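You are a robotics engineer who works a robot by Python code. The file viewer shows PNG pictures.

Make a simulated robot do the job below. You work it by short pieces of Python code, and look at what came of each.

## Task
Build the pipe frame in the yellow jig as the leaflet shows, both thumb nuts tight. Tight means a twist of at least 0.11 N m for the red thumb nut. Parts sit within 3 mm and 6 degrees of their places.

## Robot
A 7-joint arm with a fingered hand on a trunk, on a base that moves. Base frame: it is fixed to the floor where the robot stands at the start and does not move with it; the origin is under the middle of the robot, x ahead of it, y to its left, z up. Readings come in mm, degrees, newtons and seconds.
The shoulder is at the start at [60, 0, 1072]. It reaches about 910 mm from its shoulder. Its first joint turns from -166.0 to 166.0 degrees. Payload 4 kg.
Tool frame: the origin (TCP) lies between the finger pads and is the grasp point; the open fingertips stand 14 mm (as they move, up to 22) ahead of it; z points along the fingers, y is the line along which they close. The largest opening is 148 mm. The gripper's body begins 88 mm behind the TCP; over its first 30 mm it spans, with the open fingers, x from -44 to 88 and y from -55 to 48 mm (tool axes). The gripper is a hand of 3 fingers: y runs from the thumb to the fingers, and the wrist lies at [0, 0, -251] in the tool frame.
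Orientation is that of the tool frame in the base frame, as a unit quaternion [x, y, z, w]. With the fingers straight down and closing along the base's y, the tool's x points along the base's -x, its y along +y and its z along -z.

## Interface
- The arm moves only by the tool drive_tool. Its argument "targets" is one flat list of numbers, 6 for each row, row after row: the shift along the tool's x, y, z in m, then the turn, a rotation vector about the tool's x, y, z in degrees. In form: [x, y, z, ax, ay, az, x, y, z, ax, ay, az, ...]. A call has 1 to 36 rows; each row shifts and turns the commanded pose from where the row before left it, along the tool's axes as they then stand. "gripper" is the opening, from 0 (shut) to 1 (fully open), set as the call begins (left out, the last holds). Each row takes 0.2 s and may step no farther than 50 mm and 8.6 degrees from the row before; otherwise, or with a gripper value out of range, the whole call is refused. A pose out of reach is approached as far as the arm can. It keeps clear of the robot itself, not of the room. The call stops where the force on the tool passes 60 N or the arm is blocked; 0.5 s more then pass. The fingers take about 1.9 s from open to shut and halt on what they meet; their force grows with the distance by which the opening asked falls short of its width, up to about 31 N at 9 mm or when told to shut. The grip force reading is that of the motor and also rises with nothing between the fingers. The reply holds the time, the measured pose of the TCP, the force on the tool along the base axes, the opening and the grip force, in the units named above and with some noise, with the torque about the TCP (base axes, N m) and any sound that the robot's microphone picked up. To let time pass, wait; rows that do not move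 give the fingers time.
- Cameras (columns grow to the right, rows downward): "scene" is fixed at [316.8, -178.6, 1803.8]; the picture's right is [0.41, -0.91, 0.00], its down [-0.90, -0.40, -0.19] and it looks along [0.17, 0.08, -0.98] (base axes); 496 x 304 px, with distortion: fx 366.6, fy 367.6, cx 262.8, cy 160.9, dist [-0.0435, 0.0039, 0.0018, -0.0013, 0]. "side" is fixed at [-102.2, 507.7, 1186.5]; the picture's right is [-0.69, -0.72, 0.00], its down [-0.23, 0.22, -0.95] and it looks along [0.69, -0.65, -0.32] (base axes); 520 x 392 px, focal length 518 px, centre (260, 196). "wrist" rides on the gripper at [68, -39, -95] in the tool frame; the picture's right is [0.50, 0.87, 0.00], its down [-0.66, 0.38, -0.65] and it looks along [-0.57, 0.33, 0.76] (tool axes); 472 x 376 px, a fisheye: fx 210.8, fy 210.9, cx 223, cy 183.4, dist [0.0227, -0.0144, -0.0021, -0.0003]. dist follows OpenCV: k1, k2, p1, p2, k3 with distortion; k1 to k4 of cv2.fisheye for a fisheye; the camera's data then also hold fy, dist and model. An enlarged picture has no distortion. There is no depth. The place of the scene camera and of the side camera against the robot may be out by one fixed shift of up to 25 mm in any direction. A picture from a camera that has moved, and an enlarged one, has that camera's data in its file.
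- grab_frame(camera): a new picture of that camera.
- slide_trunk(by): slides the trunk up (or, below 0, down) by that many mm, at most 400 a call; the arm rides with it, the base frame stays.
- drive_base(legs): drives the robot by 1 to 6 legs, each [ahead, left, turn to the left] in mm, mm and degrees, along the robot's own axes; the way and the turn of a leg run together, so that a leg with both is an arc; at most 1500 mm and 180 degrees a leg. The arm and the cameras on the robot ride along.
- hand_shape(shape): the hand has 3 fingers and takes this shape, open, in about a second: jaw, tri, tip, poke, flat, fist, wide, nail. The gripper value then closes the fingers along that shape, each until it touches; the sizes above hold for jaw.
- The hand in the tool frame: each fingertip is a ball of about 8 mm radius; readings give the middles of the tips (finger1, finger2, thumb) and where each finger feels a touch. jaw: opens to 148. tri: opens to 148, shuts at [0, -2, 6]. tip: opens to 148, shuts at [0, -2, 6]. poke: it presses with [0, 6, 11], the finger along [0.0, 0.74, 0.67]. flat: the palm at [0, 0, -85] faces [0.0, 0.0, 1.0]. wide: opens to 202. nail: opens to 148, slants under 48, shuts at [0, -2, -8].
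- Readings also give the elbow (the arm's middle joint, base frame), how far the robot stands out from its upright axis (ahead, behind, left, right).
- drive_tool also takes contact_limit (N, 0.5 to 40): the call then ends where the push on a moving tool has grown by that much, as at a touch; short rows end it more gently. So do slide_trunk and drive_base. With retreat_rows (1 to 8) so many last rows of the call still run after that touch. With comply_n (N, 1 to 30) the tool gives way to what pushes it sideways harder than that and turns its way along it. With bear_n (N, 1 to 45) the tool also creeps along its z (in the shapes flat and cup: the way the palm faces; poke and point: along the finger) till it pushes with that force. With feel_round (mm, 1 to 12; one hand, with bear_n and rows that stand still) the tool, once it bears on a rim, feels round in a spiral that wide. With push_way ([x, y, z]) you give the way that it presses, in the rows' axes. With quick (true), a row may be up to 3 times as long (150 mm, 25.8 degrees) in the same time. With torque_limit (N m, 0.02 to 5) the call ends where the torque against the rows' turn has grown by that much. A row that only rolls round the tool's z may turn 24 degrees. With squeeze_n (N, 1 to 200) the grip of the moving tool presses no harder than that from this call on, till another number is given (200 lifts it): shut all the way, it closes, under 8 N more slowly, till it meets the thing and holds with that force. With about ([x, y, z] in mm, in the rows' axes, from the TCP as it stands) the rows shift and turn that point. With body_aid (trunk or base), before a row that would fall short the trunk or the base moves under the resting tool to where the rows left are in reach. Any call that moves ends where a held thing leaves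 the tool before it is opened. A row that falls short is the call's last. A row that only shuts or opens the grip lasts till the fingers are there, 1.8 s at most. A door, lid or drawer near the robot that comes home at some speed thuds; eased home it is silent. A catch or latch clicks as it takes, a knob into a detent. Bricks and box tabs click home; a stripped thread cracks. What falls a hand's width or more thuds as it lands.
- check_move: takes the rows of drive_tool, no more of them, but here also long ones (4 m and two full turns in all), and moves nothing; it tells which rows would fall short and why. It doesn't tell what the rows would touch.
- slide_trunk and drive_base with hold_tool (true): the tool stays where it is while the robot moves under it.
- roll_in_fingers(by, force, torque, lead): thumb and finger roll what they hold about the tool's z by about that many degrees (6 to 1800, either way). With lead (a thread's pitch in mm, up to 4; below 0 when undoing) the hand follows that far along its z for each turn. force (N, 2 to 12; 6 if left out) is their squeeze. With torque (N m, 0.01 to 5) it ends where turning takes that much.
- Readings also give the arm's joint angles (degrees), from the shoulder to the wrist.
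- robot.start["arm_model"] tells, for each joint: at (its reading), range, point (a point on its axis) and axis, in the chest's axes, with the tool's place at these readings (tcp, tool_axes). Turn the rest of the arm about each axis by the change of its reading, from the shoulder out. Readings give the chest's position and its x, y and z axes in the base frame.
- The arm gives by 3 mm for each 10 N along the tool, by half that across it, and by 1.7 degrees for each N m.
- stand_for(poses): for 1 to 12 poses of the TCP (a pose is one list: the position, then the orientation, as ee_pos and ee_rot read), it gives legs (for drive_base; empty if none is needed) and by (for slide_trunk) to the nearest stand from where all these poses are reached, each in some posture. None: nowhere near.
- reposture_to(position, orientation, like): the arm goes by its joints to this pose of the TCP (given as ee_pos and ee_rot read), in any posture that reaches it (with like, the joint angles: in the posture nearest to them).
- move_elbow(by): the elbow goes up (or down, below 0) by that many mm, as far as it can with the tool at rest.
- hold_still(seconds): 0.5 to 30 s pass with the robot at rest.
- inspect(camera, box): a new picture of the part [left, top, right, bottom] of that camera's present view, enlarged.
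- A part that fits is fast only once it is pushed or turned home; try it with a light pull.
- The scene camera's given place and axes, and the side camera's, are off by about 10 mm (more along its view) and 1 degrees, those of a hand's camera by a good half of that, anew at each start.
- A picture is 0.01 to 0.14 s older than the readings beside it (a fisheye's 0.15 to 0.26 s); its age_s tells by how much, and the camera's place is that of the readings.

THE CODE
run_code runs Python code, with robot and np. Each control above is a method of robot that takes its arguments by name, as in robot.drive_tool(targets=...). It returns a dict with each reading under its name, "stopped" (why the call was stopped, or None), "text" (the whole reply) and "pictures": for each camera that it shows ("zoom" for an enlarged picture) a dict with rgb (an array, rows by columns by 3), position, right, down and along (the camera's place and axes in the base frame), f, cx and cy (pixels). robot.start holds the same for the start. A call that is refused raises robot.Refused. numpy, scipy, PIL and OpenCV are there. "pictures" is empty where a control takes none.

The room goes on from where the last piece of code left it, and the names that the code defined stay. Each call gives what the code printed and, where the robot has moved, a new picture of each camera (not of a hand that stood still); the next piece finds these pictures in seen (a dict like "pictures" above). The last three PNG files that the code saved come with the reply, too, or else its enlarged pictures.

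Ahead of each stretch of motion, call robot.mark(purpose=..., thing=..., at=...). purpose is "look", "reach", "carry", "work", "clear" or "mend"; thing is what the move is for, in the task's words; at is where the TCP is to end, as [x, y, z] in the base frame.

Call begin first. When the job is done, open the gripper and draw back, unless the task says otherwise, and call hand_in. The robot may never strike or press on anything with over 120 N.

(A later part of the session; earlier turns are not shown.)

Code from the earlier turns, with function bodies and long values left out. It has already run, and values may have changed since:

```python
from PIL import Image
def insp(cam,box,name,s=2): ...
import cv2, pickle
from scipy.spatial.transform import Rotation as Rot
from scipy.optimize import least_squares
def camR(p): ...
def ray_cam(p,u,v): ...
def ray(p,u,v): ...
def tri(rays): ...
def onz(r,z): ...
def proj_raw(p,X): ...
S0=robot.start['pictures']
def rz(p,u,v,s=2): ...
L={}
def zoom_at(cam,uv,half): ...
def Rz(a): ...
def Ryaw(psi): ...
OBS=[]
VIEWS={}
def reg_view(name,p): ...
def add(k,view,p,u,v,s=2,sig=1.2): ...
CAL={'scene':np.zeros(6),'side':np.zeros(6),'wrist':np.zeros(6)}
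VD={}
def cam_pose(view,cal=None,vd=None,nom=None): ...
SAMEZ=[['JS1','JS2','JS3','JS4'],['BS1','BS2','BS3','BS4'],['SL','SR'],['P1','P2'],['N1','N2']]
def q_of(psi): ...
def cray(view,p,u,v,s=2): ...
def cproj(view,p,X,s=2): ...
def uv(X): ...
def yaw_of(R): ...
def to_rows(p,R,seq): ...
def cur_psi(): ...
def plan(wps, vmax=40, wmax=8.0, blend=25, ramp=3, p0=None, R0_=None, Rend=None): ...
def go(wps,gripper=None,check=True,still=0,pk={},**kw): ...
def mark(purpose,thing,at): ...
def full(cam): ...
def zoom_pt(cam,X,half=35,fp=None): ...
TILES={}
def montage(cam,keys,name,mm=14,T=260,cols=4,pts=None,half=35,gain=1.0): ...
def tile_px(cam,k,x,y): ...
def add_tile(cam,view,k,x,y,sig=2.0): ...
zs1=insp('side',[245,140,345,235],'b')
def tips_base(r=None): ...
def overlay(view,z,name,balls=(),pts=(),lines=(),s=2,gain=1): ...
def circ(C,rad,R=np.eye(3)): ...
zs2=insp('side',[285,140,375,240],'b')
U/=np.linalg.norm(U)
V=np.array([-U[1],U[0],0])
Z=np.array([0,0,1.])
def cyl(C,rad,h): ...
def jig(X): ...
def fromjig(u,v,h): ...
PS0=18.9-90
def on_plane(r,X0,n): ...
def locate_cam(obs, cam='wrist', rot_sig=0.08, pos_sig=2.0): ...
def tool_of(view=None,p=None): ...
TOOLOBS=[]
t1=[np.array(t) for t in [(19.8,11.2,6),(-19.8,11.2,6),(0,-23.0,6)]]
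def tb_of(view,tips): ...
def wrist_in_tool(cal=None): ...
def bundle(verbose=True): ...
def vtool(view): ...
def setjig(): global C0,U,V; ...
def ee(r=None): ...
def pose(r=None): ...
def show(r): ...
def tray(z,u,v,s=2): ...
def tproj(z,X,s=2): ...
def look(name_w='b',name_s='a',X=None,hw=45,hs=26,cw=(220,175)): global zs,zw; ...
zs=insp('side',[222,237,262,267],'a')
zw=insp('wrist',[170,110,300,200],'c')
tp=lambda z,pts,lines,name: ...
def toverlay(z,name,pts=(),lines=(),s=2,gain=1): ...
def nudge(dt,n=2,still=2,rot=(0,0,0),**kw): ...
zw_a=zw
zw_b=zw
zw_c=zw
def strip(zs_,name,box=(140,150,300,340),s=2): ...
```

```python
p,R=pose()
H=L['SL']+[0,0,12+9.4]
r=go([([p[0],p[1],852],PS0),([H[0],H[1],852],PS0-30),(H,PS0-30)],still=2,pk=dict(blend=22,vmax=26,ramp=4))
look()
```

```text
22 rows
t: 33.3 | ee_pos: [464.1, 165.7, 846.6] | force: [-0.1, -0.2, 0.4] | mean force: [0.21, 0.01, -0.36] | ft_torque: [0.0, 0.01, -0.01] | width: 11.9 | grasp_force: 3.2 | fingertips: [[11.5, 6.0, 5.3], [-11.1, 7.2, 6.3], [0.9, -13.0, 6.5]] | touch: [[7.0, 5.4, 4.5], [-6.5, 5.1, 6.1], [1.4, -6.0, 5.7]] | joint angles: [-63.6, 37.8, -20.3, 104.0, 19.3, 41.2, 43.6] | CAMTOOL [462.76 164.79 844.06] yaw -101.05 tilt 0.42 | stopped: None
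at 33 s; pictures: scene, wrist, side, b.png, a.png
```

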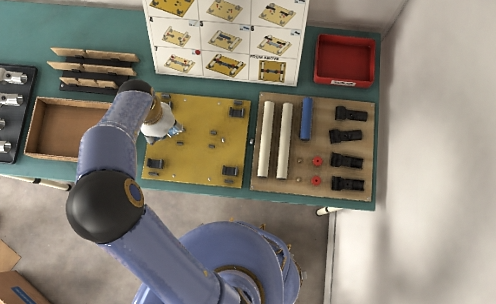

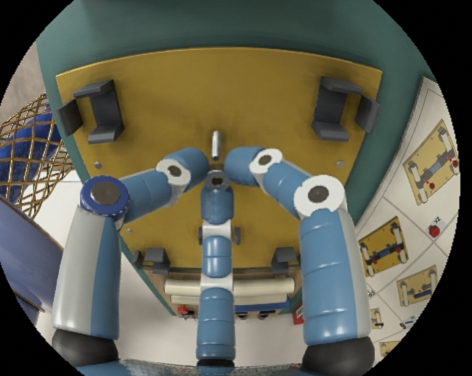

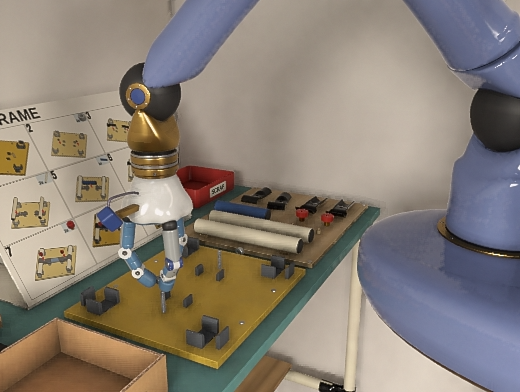

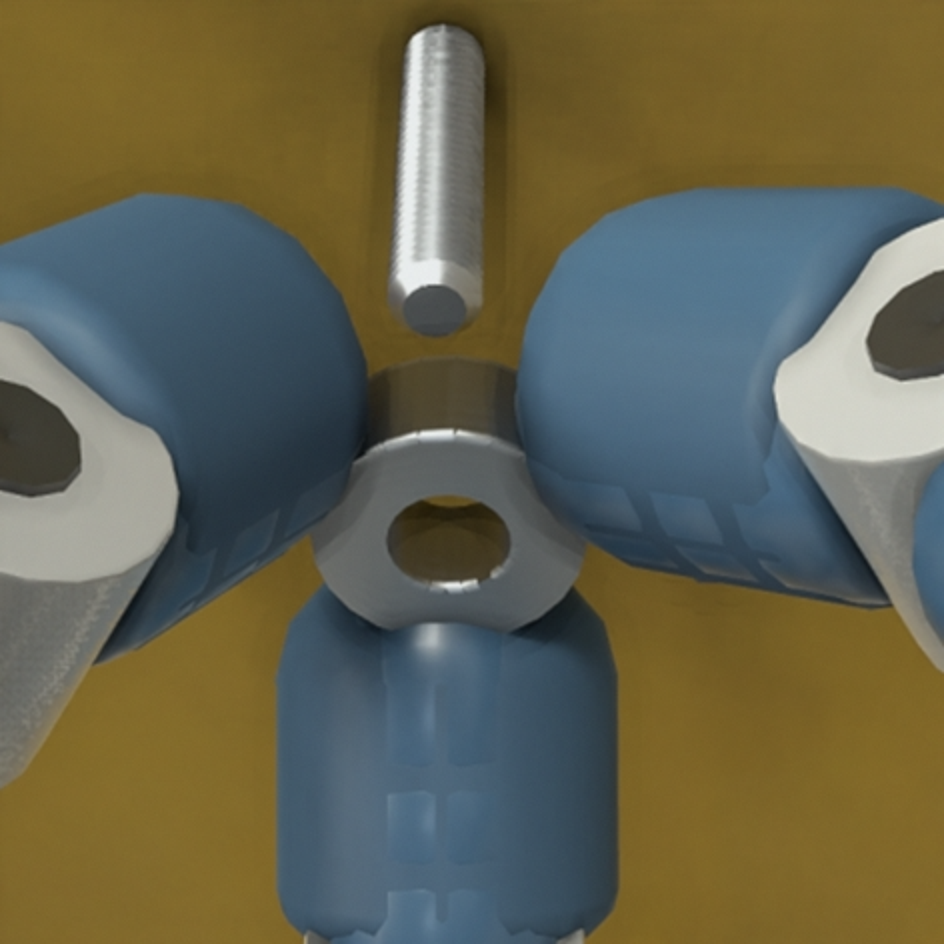

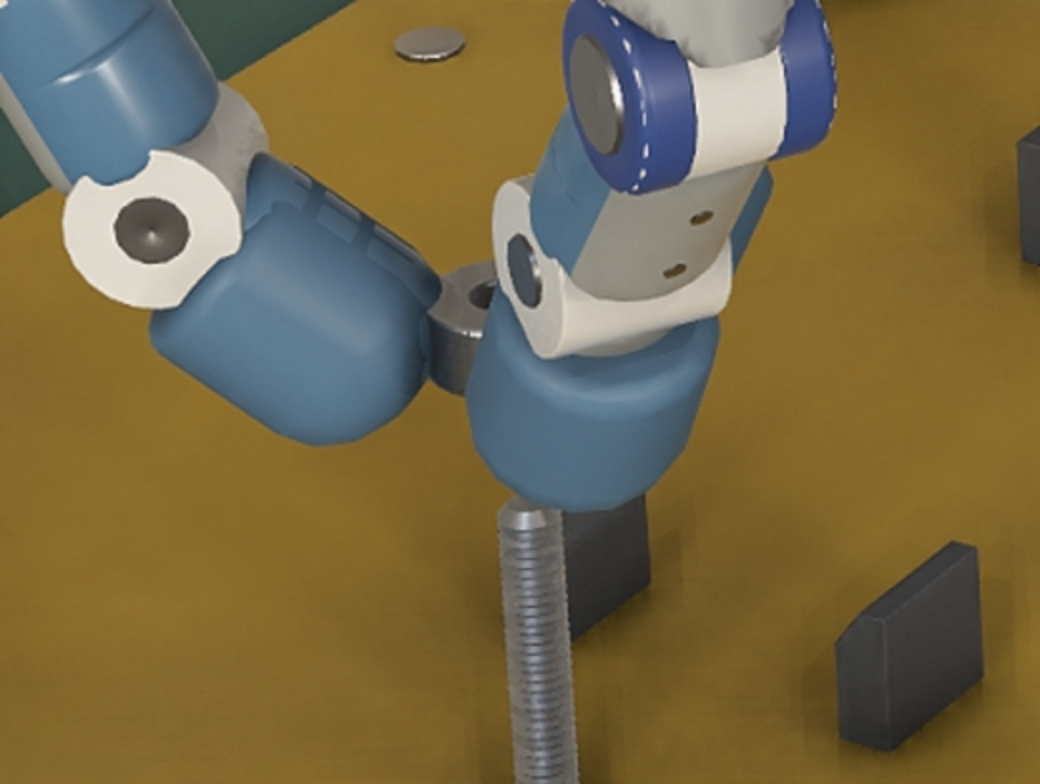

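```python
montage('wrist',['SL','JS1','JS3','JS4','JS2','SR'],'c',mm=12)
montage('side',['SL','SR','JS1','JS2','JS3','JS4','BS1','BS3','BS4','N1','N2','H1','H2','H3','H4'],'a',mm=14,half=20)
```

```text
at 33 s; pictures: c.png, a.png
```

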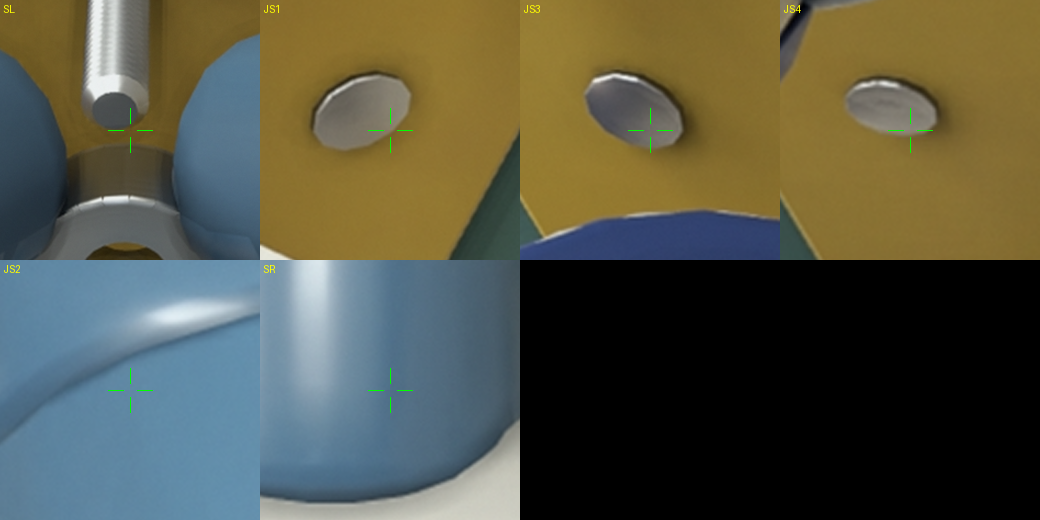

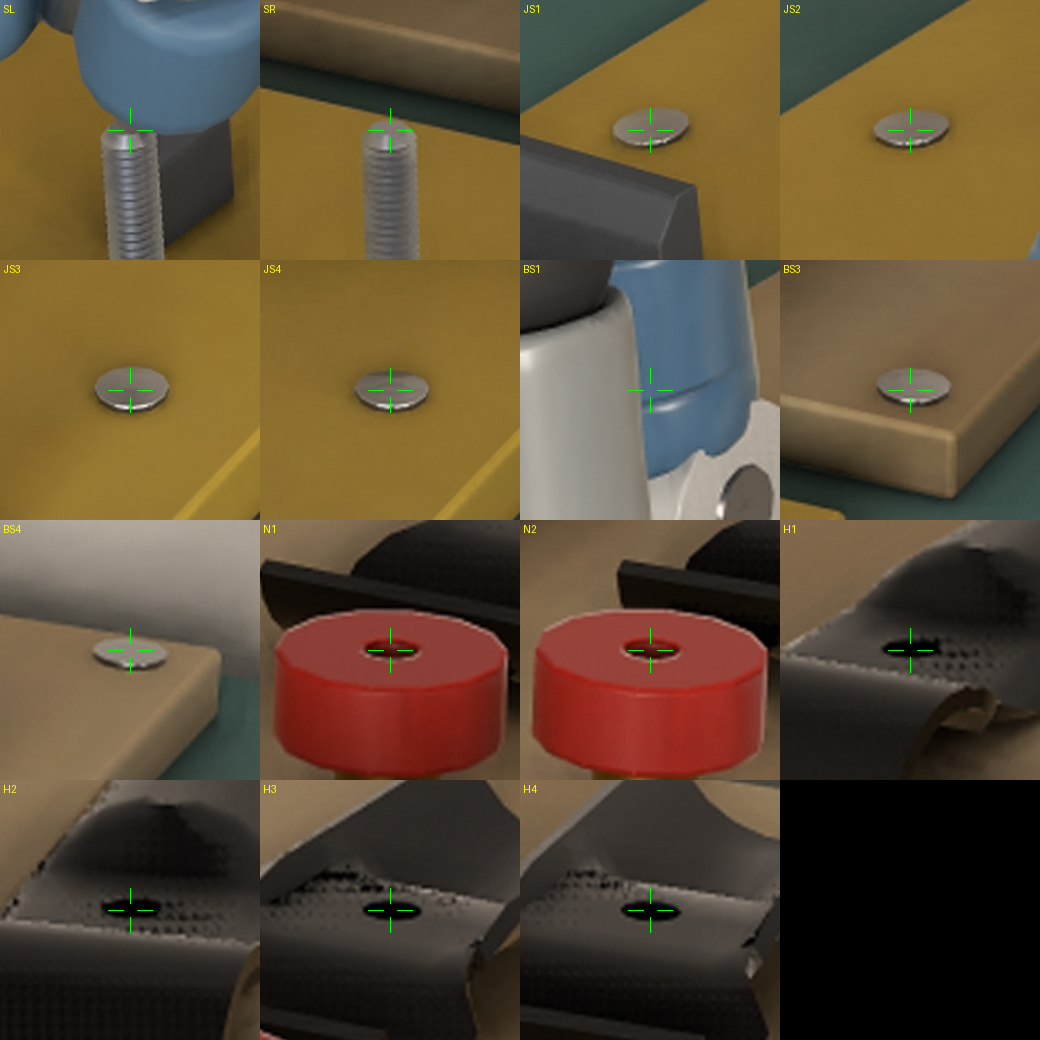

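```python
for k,x,y,s in [('SL',114,110,1.5),('JS1',361,112,2),('JS3',634,111,2),('JS4',892,108,2)]: add_tile('wrist','w5',k,x,y,s)
new=[('SL',129,129),('SR',390,127),('JS1',651,126),('JS2',911,127),('JS3',132,387),('JS4',392,388),('BS3',913,384),('BS4',130,651),('N1',391,648),('N2',651,648),('H1',911,648),('H2',131,909),('H3',391,910),('H4',651,911)]
OBS[:]=[o for o in OBS if not(o[1]=='side' and o[0] in [n[0] for n in new])]
for k,x,y in new: add_tile('side','side',k,x,y,1.5)
import inspect as _i
VSIG=np.array([1.0,1.0,1.0,.15,.15,.15])
def bundle(verbose=True):
    ks=sorted({o[0] for o in OBS}); wv=sorted({o[1] for o in OBS if o[1] not in('scene','side')},key=lambda w:int(w[1:]))
    x0=np.concatenate([CAL['scene'],CAL['side'],CAL['wrist']]+[VD.get(w,np.zeros(6)) for w in wv]+[L[k] for k in ks])
    def unpack(x):
        cal={'scene':x[:6],'side':x[6:12],'wrist':x[12:18]}
        vd={w:x[18+6*i:24+6*i] for i,w in enumerate(wv)}
        n=18+6*len(wv); P={k:x[n+3*i:n+3*i+3] for i,k in enumerate(ks)}
        return cal,vd,P
    def res(x):
        cal,vd,P=unpack(x); r=[]
        cp={v:cam_pose(v,cal,vd) for v in VIEWS}
        for k,v,d,s in OBS:
            o,R=cp[v]; c=R@(P[k]-o); c=c/np.linalg.norm(c); r.append((c-d)/s)
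        ot,Rt=wrist_in_tool(cal)
        for w,Xt,v,d,s in HANDOBS:
            ow,Rw=cp[w]; X=ow+Rw.T@Rt@(Xt-ot)
            o,R=cp[v]; c=R@(X-o); c=c/np.linalg.norm(c); r.append((c-d)/s)
        for X,d,s in TOOLOBS:
            c=Rt@(X-ot); c=c/np.linalg.norm(c); r.append((c-d)/s)
        r.append(cal['scene']/[15,15,18,1,1,1]);r.append(cal['side']/[15,15,15,1,1,1]);r.append(cal['wrist']/[4,4,5,.6,.6,.6])
        for w in wv: r.append(vd[w]/VSIG)
        for g in SAMEZ:
            zz=np.array([P[k][2] for k in g if k in P]); r.append((zz-zz.mean())/0.1)
        return np.concatenate(r)
    s=least_squares(res,x0,loss='soft_l1',f_scale=2.0)
    cal,vd,P=unpack(s.x); CAL.update(cal);VD.update(vd);L.update(P)
    if verbose:
        for c in CAL: print(c,CAL[c])
        for w in wv[-6:]: print(w,VD[w])
        print({k:L[k].round(1).tolist() for k in ks if k[0] in 'SPN' or verbose>1})
        rr=res(s.x)[:3*len(OBS)].reshape(-1,3); e=np.linalg.norm(rr,axis=1)
        print('rms',np.sqrt((e**2).mean()),[(OBS[i][0],OBS[i][1],float(round(e[i],1))) for i in np.argsort(-e)[:5]])
HANDOBS=[]
for w,zz,pxs in [('w1',zs1,[(402,678),(487,600),(624,666)]),('w2',zs2,[(375,341),(437,293),(545,333)])]:
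    for X,px in zip(t1,pxs): HANDOBS.append((w,X,'side',ray_cam(zz,px[0]/2,px[1]/2),1.3e-3))
bundle(); ZJ=L['JS1'][2]-0.5;ZB=L['BS1'][2]-0.5;setjig()
pv,Rv=vtool('w5'); print(pv,yaw_of(Rv))
print('stud in tool',Rv.T@(L['SL']-pv))
X,e=tri([cray('w5',zw,449,544),cray('side',zs,503,293)]); print('hole',X,e,Rv.T@(X-pv), X-L['SL'])
print(onz(tray(zw,449,544),2.5))
```

```text
scene [ 4.84 -2.52 -0.55 -0.26 -0.27  0.55]
side [ 7.41  4.37 -6.53  0.1  -0.15 -0.06]
wrist [ 3.74 -3.61  8.47  0.43  0.18 -0.22]
w0 [-0.01 -0.34 -0.24 -0.02  0.07 -0.03]
w1 [-0.18 -0.15 -0.3  -0.    0.12  0.09]
w2 [-0.15 -0.72  0.19 -0.04 -0.01 -0.1 ]
w3 [ 0.09  0.44 -0.23  0.03 -0.04  0.02]
w4 [-0.16  0.81 -0.36 -0.02 -0.02  0.01]
w5 [ 0.35 -0.03  1.09  0.09 -0.09  0.01]
{'N1': [566.9, -243.4, 808.5], 'N2': [514.9, -261.1, 808.5], 'P1': [551.7, -199.1, 801.3], 'P2': [499.7, -217.0, 801.3], 'SL': [462.6, 165.1, 822.1], 'SR': [512.3, 21.5, 822.1]}
rms 0.44812710922425064 [('H4', 'scene', 1.3), ('BS1', 'side', 1.2), ('H2', 'scene', 1.2), ('BS3', 'scene', 1.0), ('P1', 'scene', 0.8)]
[463.32 164.68 845.27] -100.98710737994269
stud in tool [ 0.17 -0.82 23.21]
hole [464.02 165.29 843.62] [np.float64(0.32160307117961684), np.float64(0.3216030711796153)] [0.72 0.57 1.65] [ 1.44  0.15 21.56]
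[-0.33  1.    2.5 ]
at 33 s; pictures: none, as the robot has not moved
```

```python
def find_screw(k):
    z,c,sc_,T,im=TILES[('wrist',k)]
    f=cv2.GaussianBlur(im.astype(np.float32),(0,0),1.2)
    s=(f[...,0]-f[...,2])/(f[...,0]+f[...,2]+10)
    bg=np.median(s); 
    if bg<0.12: return None
    m=((s<bg*0.62+0.02)&(s>-0.08)&(f.sum(2)>120)).astype(np.uint8)
    m=cv2.morphologyEx(m,cv2.MORPH_OPEN,np.ones((3,3)))
    cs,_=cv2.findContours(m,cv2.RETR_EXTERNAL,cv2.CHAIN_APPROX_NONE)
    X=L[k]; o=np.array(z['position']); 
    P=np.array([cproj('wx',z,x,s=1) for x in circ(X,4.0)])*sc_; A=cv2.contourArea(P.astype(np.float32))
    best=None
    for cn in cs:
        if len(cn)<20: continue
        a=cv2.contourArea(cn); h=cv2.convexHull(cn); M=cv2.moments(h)
        if M['m00']==0: continue
        x,y=M['m10']/M['m00']+.5,M['m01']/M['m00']+.5
        if 0.7<M['m00']/A<1.4 and a/M['m00']>0.8 and np.hypot(x-T/2,y-T/2)<T*0.3: best=(x,y)
    return best
NV=[6]
def locate(keys=('JS1','JS2','JS3','JS4'),extra=(),name='m',keep=False,verbose=True):
    montage('wrist',list(keys),name,mm=12); import os; os.remove(name+'.png')
    fp=full('wrist'); obs=[]
    for k in keys:
        if ('wrist',k) in TILES and np.allclose(TILES[('wrist',k)][0]['position'],fp['position']):
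            q=find_screw(k)
            if q is not None: 
                z,c=tile_px('wrist',k,*q); obs.append((k,ray_cam(z,*c),1.2e-3))
    obs+= [(k,ray_cam(z,u/2,v/2),8e-4) for k,z,u,v in extra]
    w='w%d'%NV[0];NV[0]+=1; reg_view(w,fp)
    def res(x):
        o,R=cam_pose(w,vd={w:x}); r=[]
        for k,d,s in obs:
            c=R@(L[k]-o); r.append((c/np.linalg.norm(c)-d)/s)
        return np.concatenate(r+[x/VSIG])
    s=least_squares(res,np.zeros(6),loss='soft_l1'); VD[w]=s.x
    if keep: OBS.extend([(k,w,d,sg) for k,d,sg in obs])
    pv,Rv=vtool(w)
    if verbose: print(w,[o[0] for o in obs],'d',s.x,'cost %.1f'%s.cost,'tool',pv,'yaw %.2f'%yaw_of(Rv))
    return w,pv,Rv
w,pv,Rv=locate(); print(Rv.T@(L['SL']-pv))
r=nudge([0,-1.6,12],n=3,still=2)
look()
w,pv,Rv=locate(); print(Rv.T@(L['SL']-pv))
overlay(w,zw,'b',lines=[circ(L['SL'],1.9),circ(L['SL']-[0,0,1.3],3),circ(L['SL']-[0,0,32.5],3),circ(L['SL']+[0,0,8.9],3.3)])
```

```text
w6 ['JS1', 'JS3', 'JS4'] d [ 0.61 -0.15  1.15  0.05 -0.05  0.01] cost 0.9 tool [463.49 164.59 845.28] yaw -101.01
[ 0.21 -0.99 23.22]
t: 34.4 | ee_pos: [464.3, 167.1, 836.3] | force: [0.0, 0.3, 0.6] | mean force: [0.04, 0.22, -0.15] | ft_torque: [0.0, -0.01, 0.01] | width: 11.9 | grasp_force: 3.3 | fingertips: [[11.5, 6.0, 5.3], [-11.1, 7.2, 6.3], [-0.6, -13.1, 4.7]] | touch: [[5.6, 5.6, 5.4], [-6.2, 4.8, 6.4], [0.9, -7.1, 7.0]] | joint angles: [-63.8, 39.1, -20.1, 104.2, 19.4, 39.9, 43.8] | CAMTOOL [462.34 164.74 833.34] yaw -101.05 tilt 0.24 | stopped: None
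w7 ['JS1', 'JS4'] d [-0.17  0.07  0.31  0.03  0.02  0.04] cost 0.2 tool [462.14 164.75 833.69] yaw -101.03
[ 0.48  0.31 11.63]
at 34 s; pictures: scene, wrist, side, a.png, b.png
```

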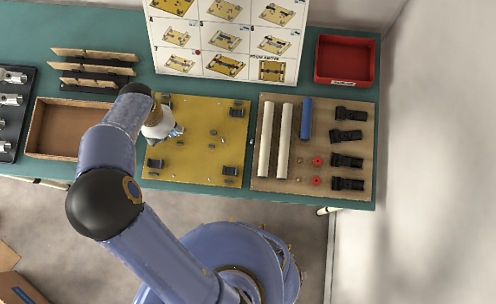

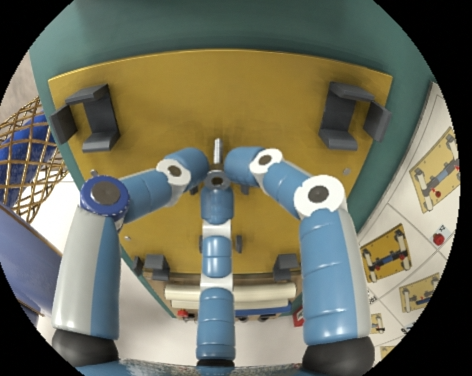

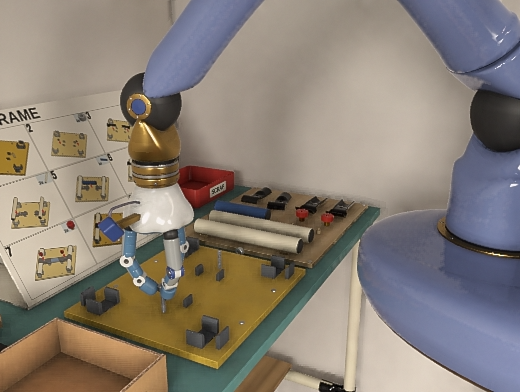

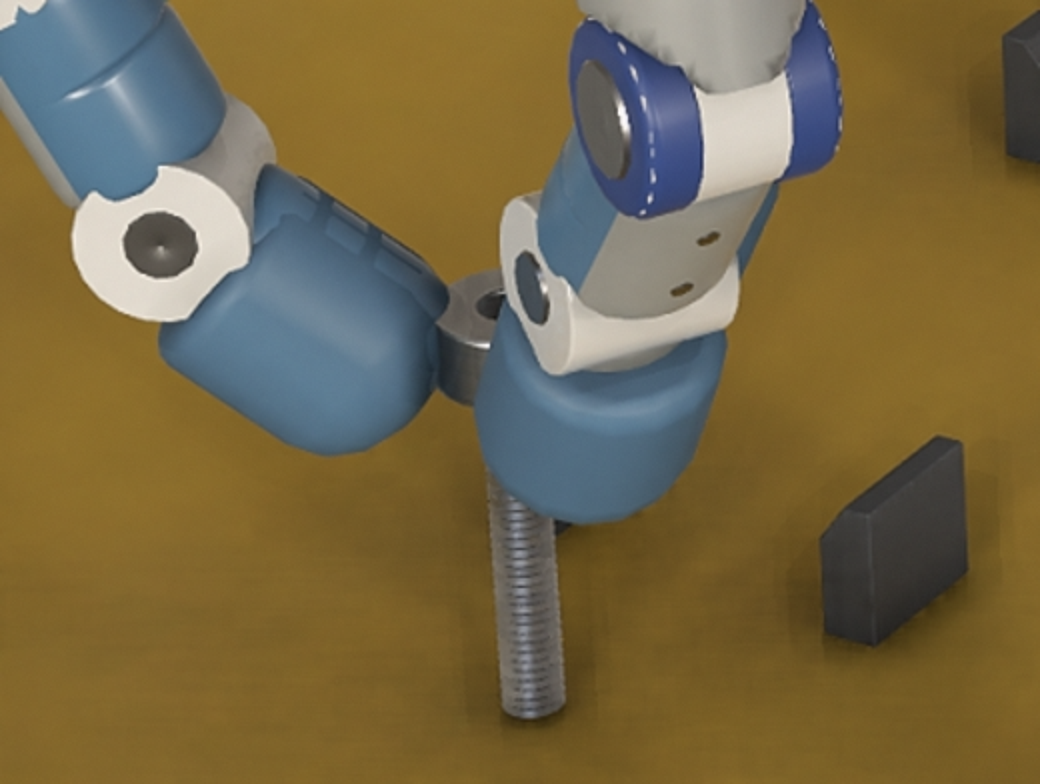

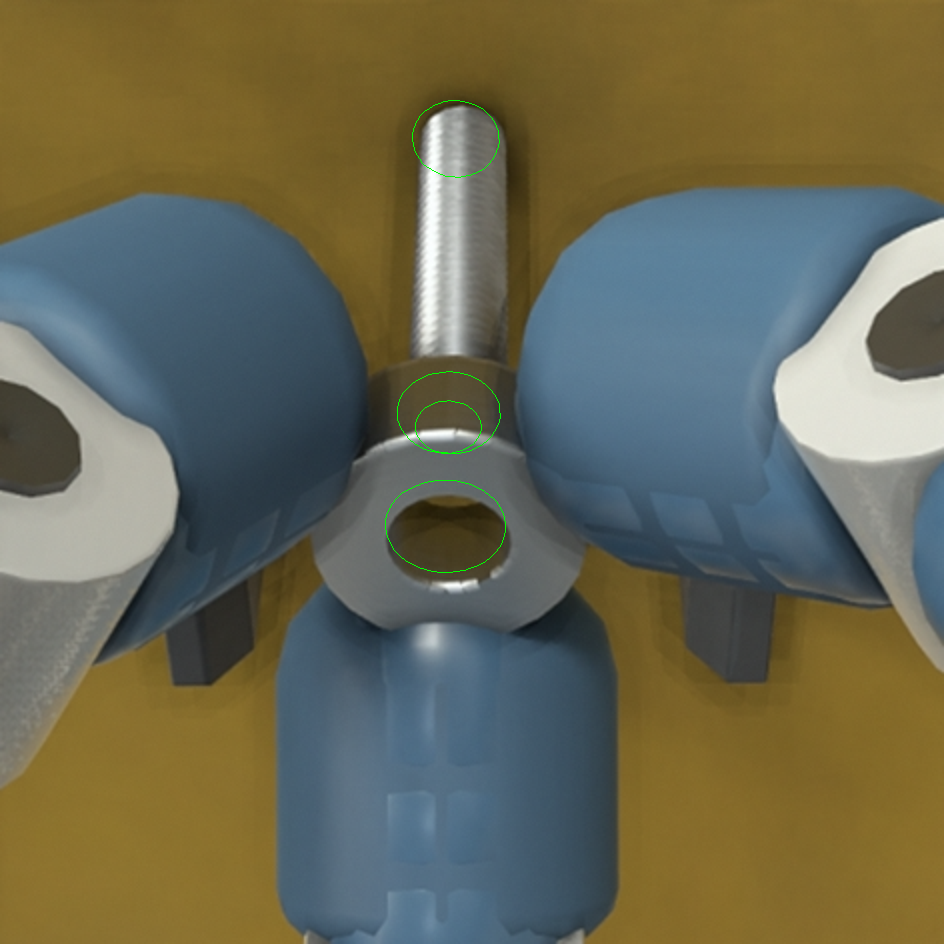

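```python
r=nudge([0.3,0.2,9],n=5,still=2,contact_limit=2.5)
look()
```

```text
t: 36.0 | ee_pos: [463.4, 166.4, 825.7] | force: [0.2, 0.2, 0.0] | mean force: [-0.15, 0.05, -0.26] | ft_torque: [-0.01, -0.01, 0.05] | width: 11.9 | grasp_force: 3.2 | fingertips: [[11.5, 6.0, 5.3], [-11.1, 7.2, 6.3], [-0.6, -13.1, 4.7]] | touch: [[5.5, 5.1, 4.3], [-5.8, 5.1, 6.1], [1.1, -6.9, 6.6]] | joint angles: [-63.4, 40.2, -19.6, 104.1, 19.9, 38.9, 43.5] | CAMTOOL [462.72 165.04 823.36] yaw -101.04 tilt 0.28 | stopped: None
at 36 s; pictures: scene, wrist, side, b.png, a.png
```

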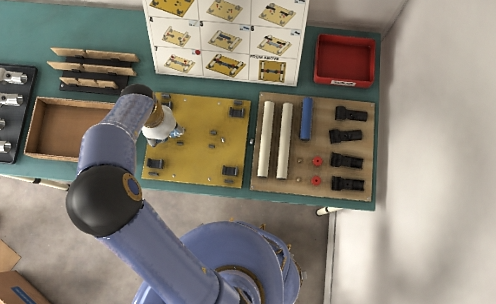

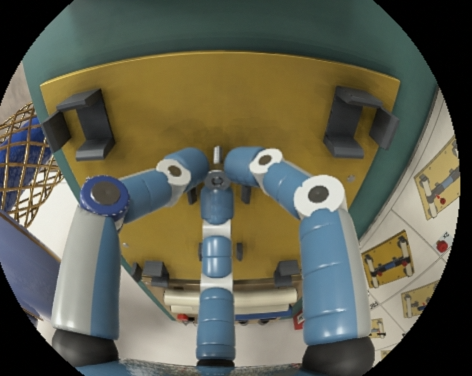

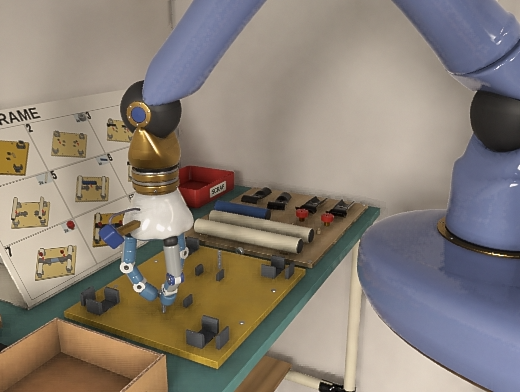

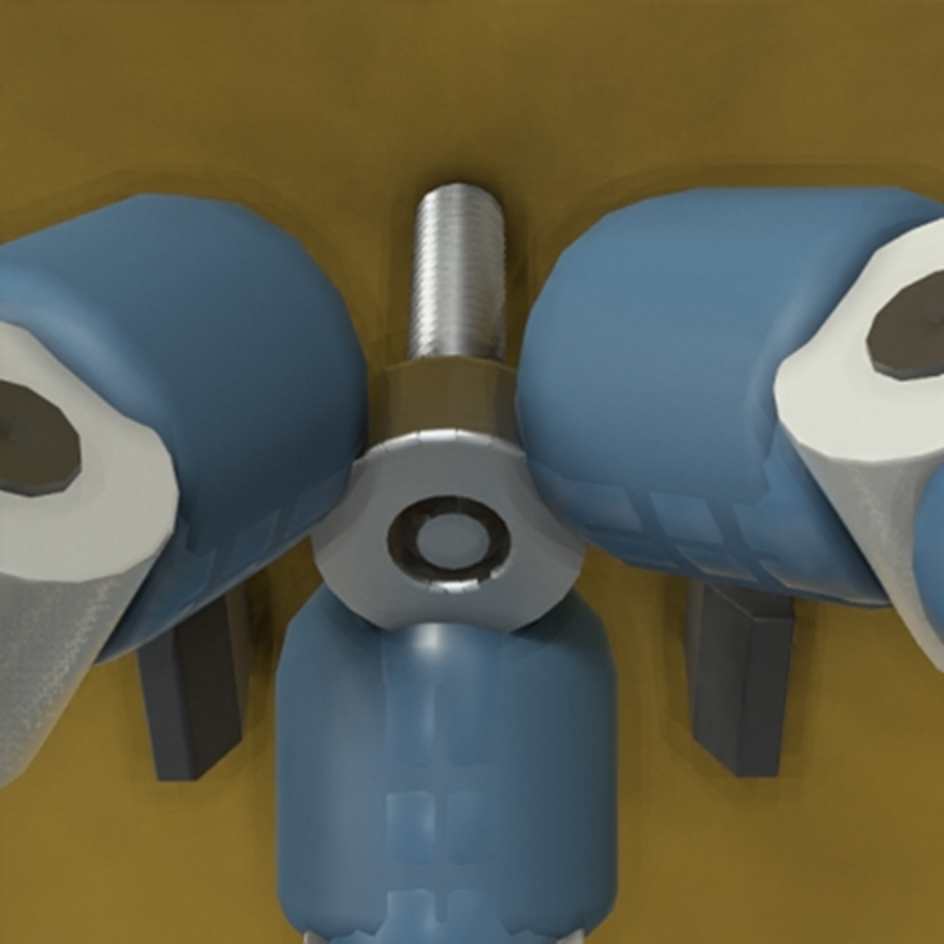

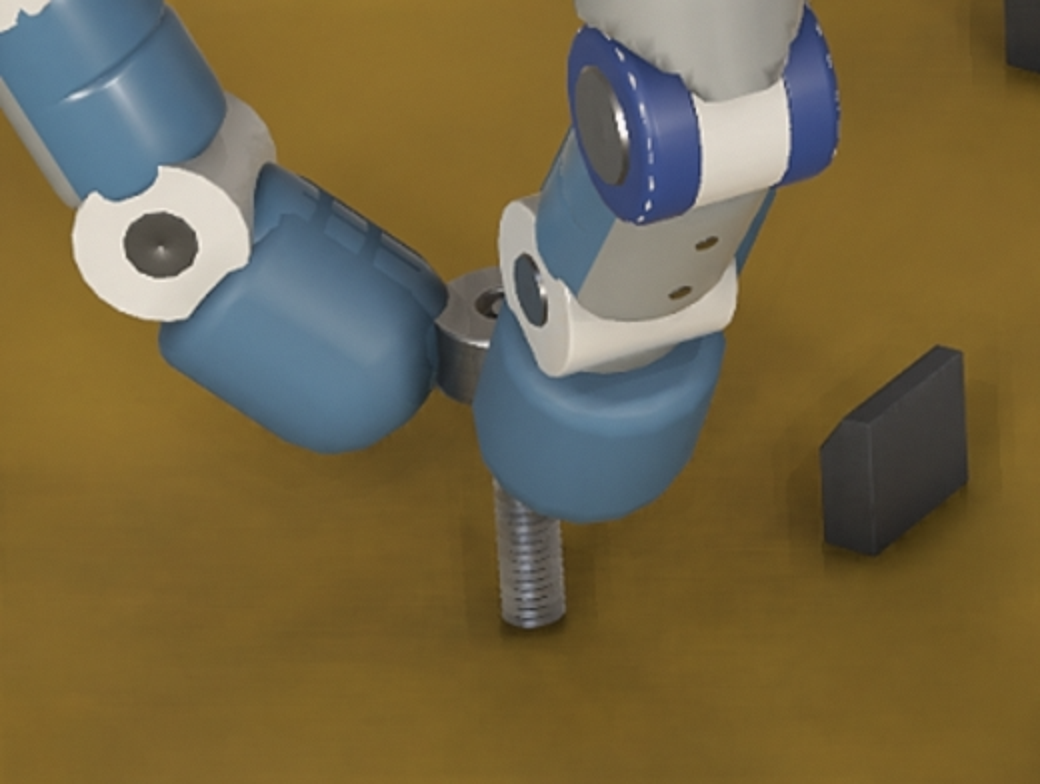

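```python
r=nudge([0,0,17],n=4,still=0,contact_limit=3)
mark('clear','second spacer',L['SL']+[0,0,40])
r=show(robot.drive_tool(targets=[0]*6,gripper=24/148))
p,R=pose()
r=go([([p[0],p[1],862],PS0-30)],pk=dict(vmax=20,ramp=2))
c=cproj('side',S0['side'],L['SL']-[0,0,18],s=1).round().astype(int)
zs=insp('side',[int(c[0]-35),int(c[1]-26),int(c[0]+35),int(c[1]+26)],'a',s=1)
```

```text
t: 37.3 | ee_pos: [463.0, 165.9, 808.4] | force: [0.0, -0.5, 0.0] | ft_torque: [-0.03, 0.02, -0.02] | width: 11.7 | grasp_force: 3.0 | fingertips: [[10.6, 7.5, 6.1], [-11.1, 7.2, 6.3], [0.5, -12.5, 6.0]] | touch: [[6.1, 5.3, 5.5], [-6.2, 5.1, 5.5], [1.4, -7.0, 6.3]] | joint angles: [-62.6, 42.3, -18.6, 104.0, 20.6, 36.9, 42.9] | CAMTOOL [463.71 165.4  806.76] yaw -101.07 tilt 0.18 | stopped: None
t: 38.5 | ee_pos: [463.0, 166.0, 808.4] | force: [-0.1, -0.6, -0.6] | mean force: [-0.08, -0.02, -0.3] | ft_torque: [0.01, 0.01, -0.04] | width: 23.4 | grasp_force: 0.1 | fingertips: [[16.6, 9.7, 5.7], [-16.6, 10.3, 5.2], [0.0, -19.0, 6.2]] | joint angles: [-62.6, 42.2, -18.6, 104.0, 20.6, 36.9, 42.9] | CAMTOOL [463.75 165.52 806.76] yaw -101.06 tilt 0.20 | stopped: None
4 rows
t: 39.8 | ee_pos: [463.6, 165.9, 863.0] | force: [0.0, -0.1, 0.4] | ft_torque: [-0.01, 0.02, 0.03] | width: 23.3 | grasp_force: 0.2 | fingertips: [[16.6, 9.7, 5.7], [-16.6, 10.3, 5.2], [0.0, -20.1, 6.5]] | joint angles: [-64.5, 35.8, -21.1, 103.8, 17.6, 43.4, 45.2] | CAMTOOL [463.8  165.63 861.74] yaw -101.07 tilt 0.23 | stopped: None
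at 40 s; pictures: scene, wrist, side, a.png
```

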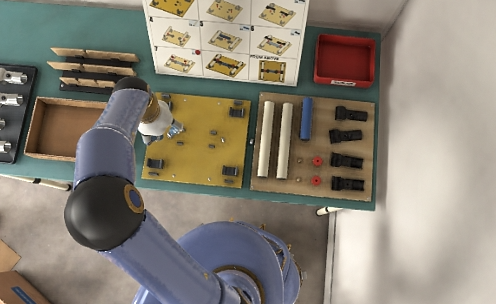

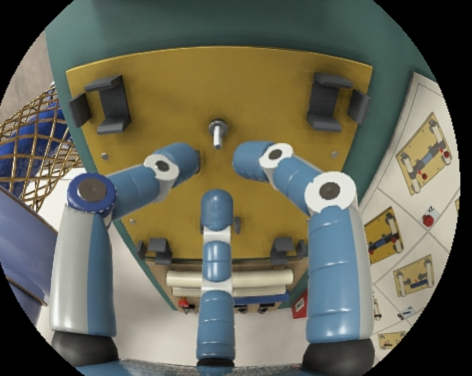

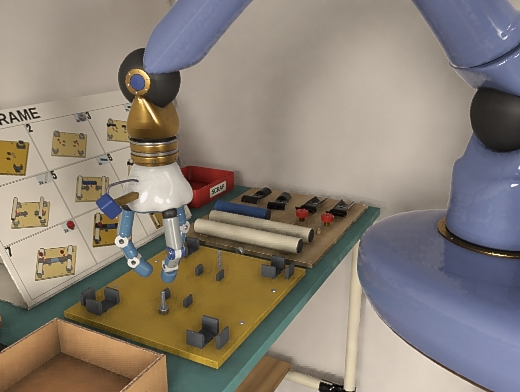

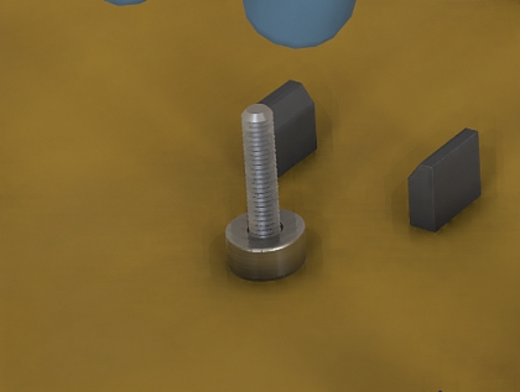

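```python
zc=insp('scene',[215,115,298,166],'c'); zs=insp('side',[222,237,262,267],'a')
FALL,e=tri([cray('side',zs,457,372),cray('scene',zc,439,318)]); print(uv(FALL),e)
for nm,px,z in [('jig edge',(405,20),ZJ),('jig edge',(346,600),ZJ),('board edge',(512,10),ZB),('board edge',(449,600),ZB)]:
    print(nm,uv(onz(cray('scene',zc,*px),z)))
def lean(a,psi,axis=None): return Rot.from_rotvec(np.radians(a)*(V if axis is None else axis)).as_matrix()@Ryaw(psi)
PS0=np.degrees(np.arctan2(V[1],V[0]))-90
Rp=lean(16,PS0+30)
m_t=np.array([-7.75,-4.5,6])
M=FALL-1.0*U; M[2]=789.8
Gp=M-Rp@m_t
mark('mend','fallen spacer',Gp)
show(robot.hand_shape(shape='tip'))
r=go([(Gp+[0,0,62]-40*U,PS0+25),(Gp+[0,0,24]-2*U,PS0+30)],gripper=26/148,still=3,pk=dict(blend=30,vmax=30,Rend=Rp))
look(X=FALL+[0,0,16],hs=34,hw=55,cw=(205,165))
```

```text
[227.02 498.38 786.7 ] [np.float64(0.05301590874282633), np.float64(0.053015908742687065)]
jig edge [211.46 570.74 789.75]
jig edge [212.26 427.47 789.75]
board edge [236.89 576.48 787.62]
board edge [236.32 430.2  787.62]
t: 40.7 | ee_pos: [463.6, 166.1, 862.7] | force: [-0.4, 0.4, -0.3] | ft_torque: [0.03, 0.02, 0.01] | width: 140.2 | grasp_force: 0.0 | fingertips: [[70.8, 39.7, 6.9], [-70.0, 39.7, 6.0], [0.3, -80.8, 5.6]] | joint angles: [-64.5, 35.9, -21.0, 103.7, 17.6, 43.4, 45.2] | CAMTOOL [463.8  165.89 861.47] yaw -101.04 tilt 0.22 | stopped: None
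14 rows
t: 43.7 | ee_pos: [542.5, -41.0, 824.6] | force: [0.1, -0.3, 0.5] | mean force: [-0.11, 0.3, 0.08] | ft_torque: [0.0, 0.01, 0.02] | width: 25.9 | grasp_force: 0.1 | fingertips: [[17.8, 9.7, 5.9], [-17.7, 11.2, 6.3], [-0.3, -20.3, 6.3]] | joint angles: [-7.2, 35.1, 3.5, 114.8, 24.4, 35.4, -59.3] | CAMTOOL [541.62 -43.29 823.01] yaw -41.35 tilt 16.08 | stopped: None
at 44 s; pictures: scene, wrist, side, c.png, b.png, a.png
```

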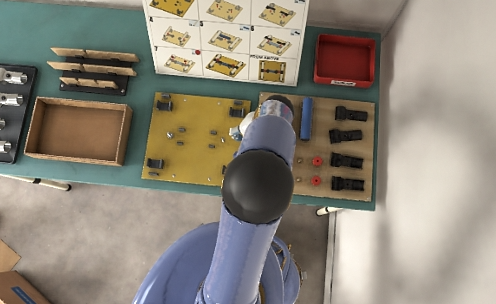

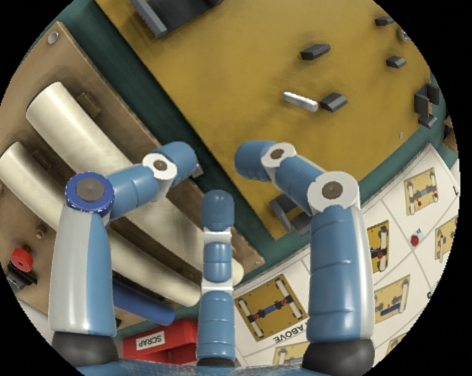

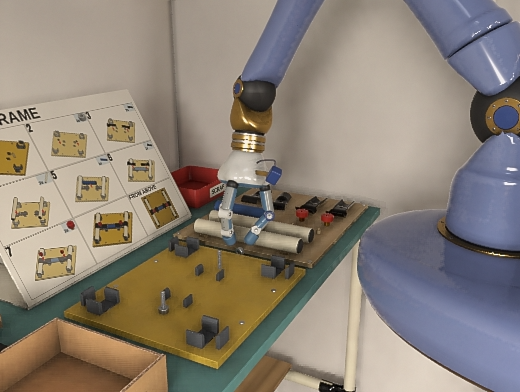

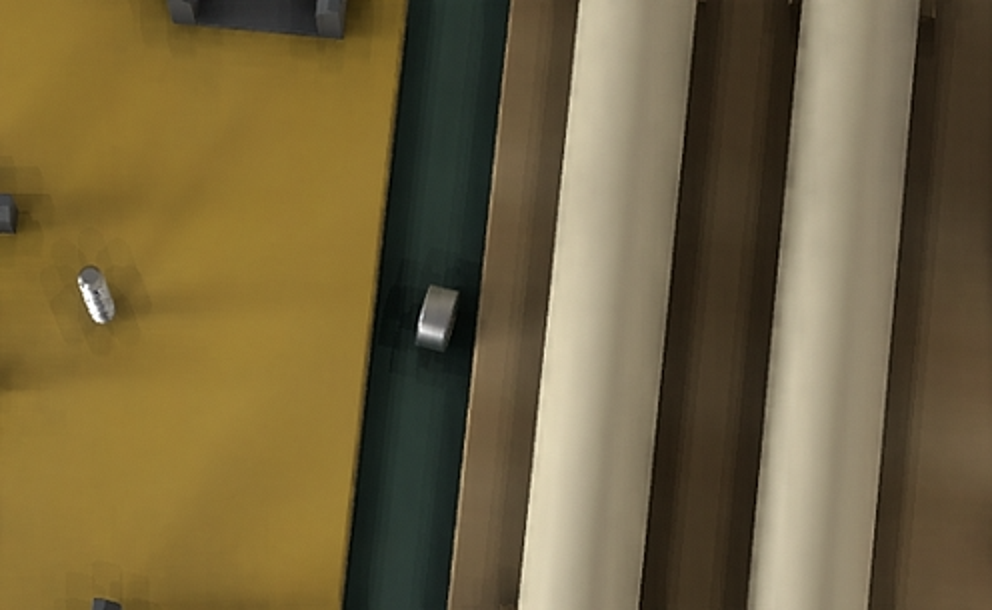

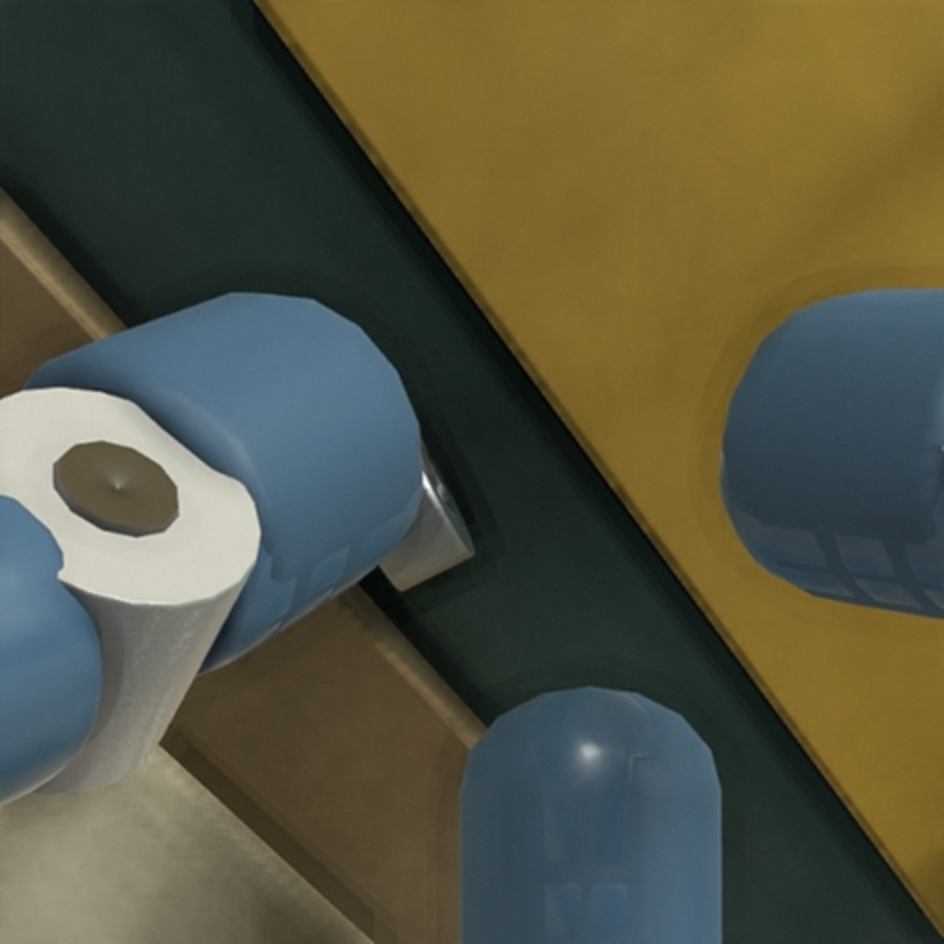

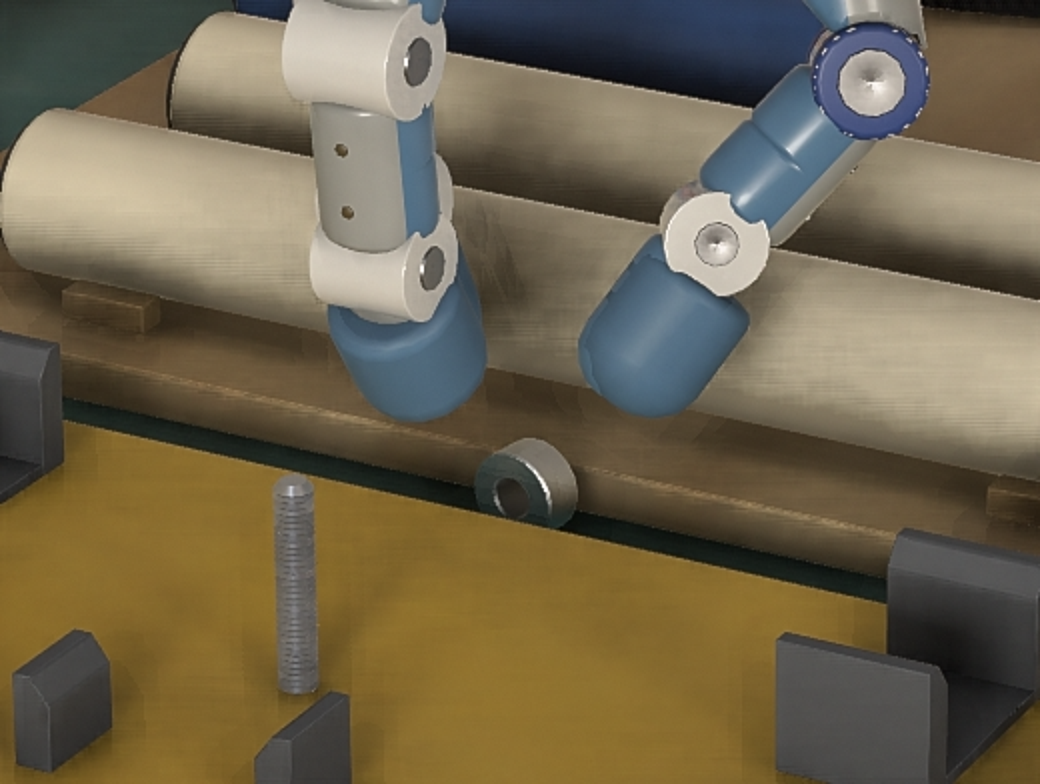

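```python
montage('wrist',['SR','JS2','BS3','N2'],'c',mm=12)
w,pv,Rv=locate(keys=('JS2','BS3','JS1'))
def tips_model(rr): return [np.array([rr*np.cos(a),rr*np.sin(a),6]) for a in np.radians([30,150,270])]
for t in tips_model(21): print(uv(pv+Rv@t))
overlay('side',zs,'a',balls=[(pv+Rv@t,8) for t in tips_model(21)],pts=[FALL])
```

```text
w8 ['BS3', 'JS1'] d [-0.97  1.76 -1.13 -0.07 -0.04  0.05] cost 2.2 tool [540.56 -41.41 821.83] yaw -41.27
[194.14 497.39 821.89]
[224.5  515.35 813.03]
[224.3  478.98 813.27]
at 44 s; pictures: c.png, a.png
```

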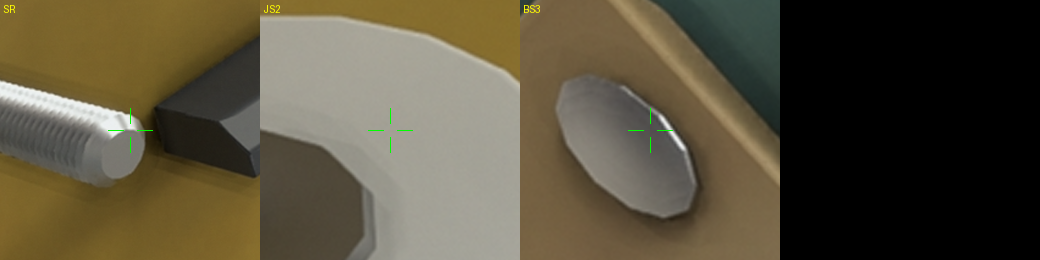

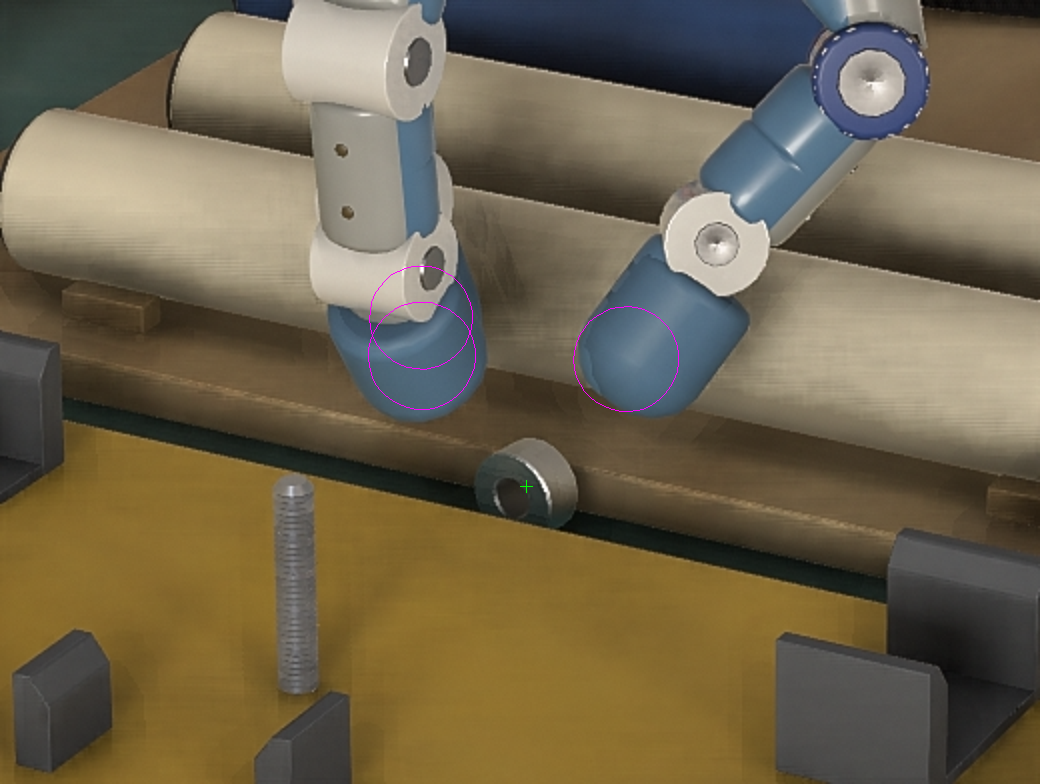

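```python
montage('wrist',['SR'],'m',mm=12)
z_,c_=tile_px('wrist','SR',123,154)
w,pv,Rv=locate(keys=('BS3','JS1'),extra=[('SR',z_,c_[0]*2,c_[1]*2)],keep=True)
T_=[pv+Rv@t for t in tips_model(21)]; mid=(T_[1]+T_[2])/2; print(uv(mid))
def move_base(db,n=3,still=2,**kw):
    R=pose()[1]; return nudge(R.T@np.array(db,float),n=n,still=still,**kw)
goal=FALL-0.5*U; goal[2]=799.5
r=move_base(goal-mid,n=4,contact_limit=3)
look(X=FALL+[0,0,8],hs=26,hw=50,cw=(205,175))
w,pv,Rv=locate(keys=('JS2','BS3','JS1'))
for t in tips_model(21): print(uv(pv+Rv@t))
overlay('side',zs,'a',balls=[(pv+Rv@t,8) for t in tips_model(21)],pts=[FALL])
Rs=np.array([V,Z,U]).T
overlay(w,zw,'b',lines=[circ(FALL+3.35*U,7.5,Rs),circ(FALL-3.35*U,7.5,Rs)])
montage('wrist',['SR','JS2','BS3','N2'],'c',mm=12)
```

```text
w9 ['BS3', 'JS1', 'SR'] d [-1.22  1.3  -1.49 -0.05 -0.12 -0.01] cost 2.4 tool [540.37 -41.73 821.51] yaw -41.28
[224.64 496.89 812.82]
t: 45.1 | ee_pos: [545.4, -44.1, 810.1] | force: [-0.2, 0.6, 0.3] | mean force: [-0.33, 0.54, -0.25] | ft_torque: [0.02, 0.0, -0.01] | width: 25.9 | grasp_force: 0.0 | fingertips: [[17.8, 9.7, 5.9], [-17.7, 11.2, 6.3], [-0.3, -20.3, 6.3]] | joint angles: [-6.7, 37.2, 3.9, 114.2, 24.7, 34.1, -60.1] | CAMTOOL [543.09 -43.71 808.27] yaw -41.40 tilt 16.06 | stopped: None
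w10 ['BS3', 'JS1'] d [-0.05  0.2   0.5  -0.01 -0.13  0.04] cost 0.5 tool [543.08 -43.26 808.82] yaw -41.29
[196.72 499.17 808.88]
[227.09 517.13 800.04]
[226.87 480.76 800.24]
at 45 s; pictures: scene, wrist, side, a.png, b.png, c.png
```

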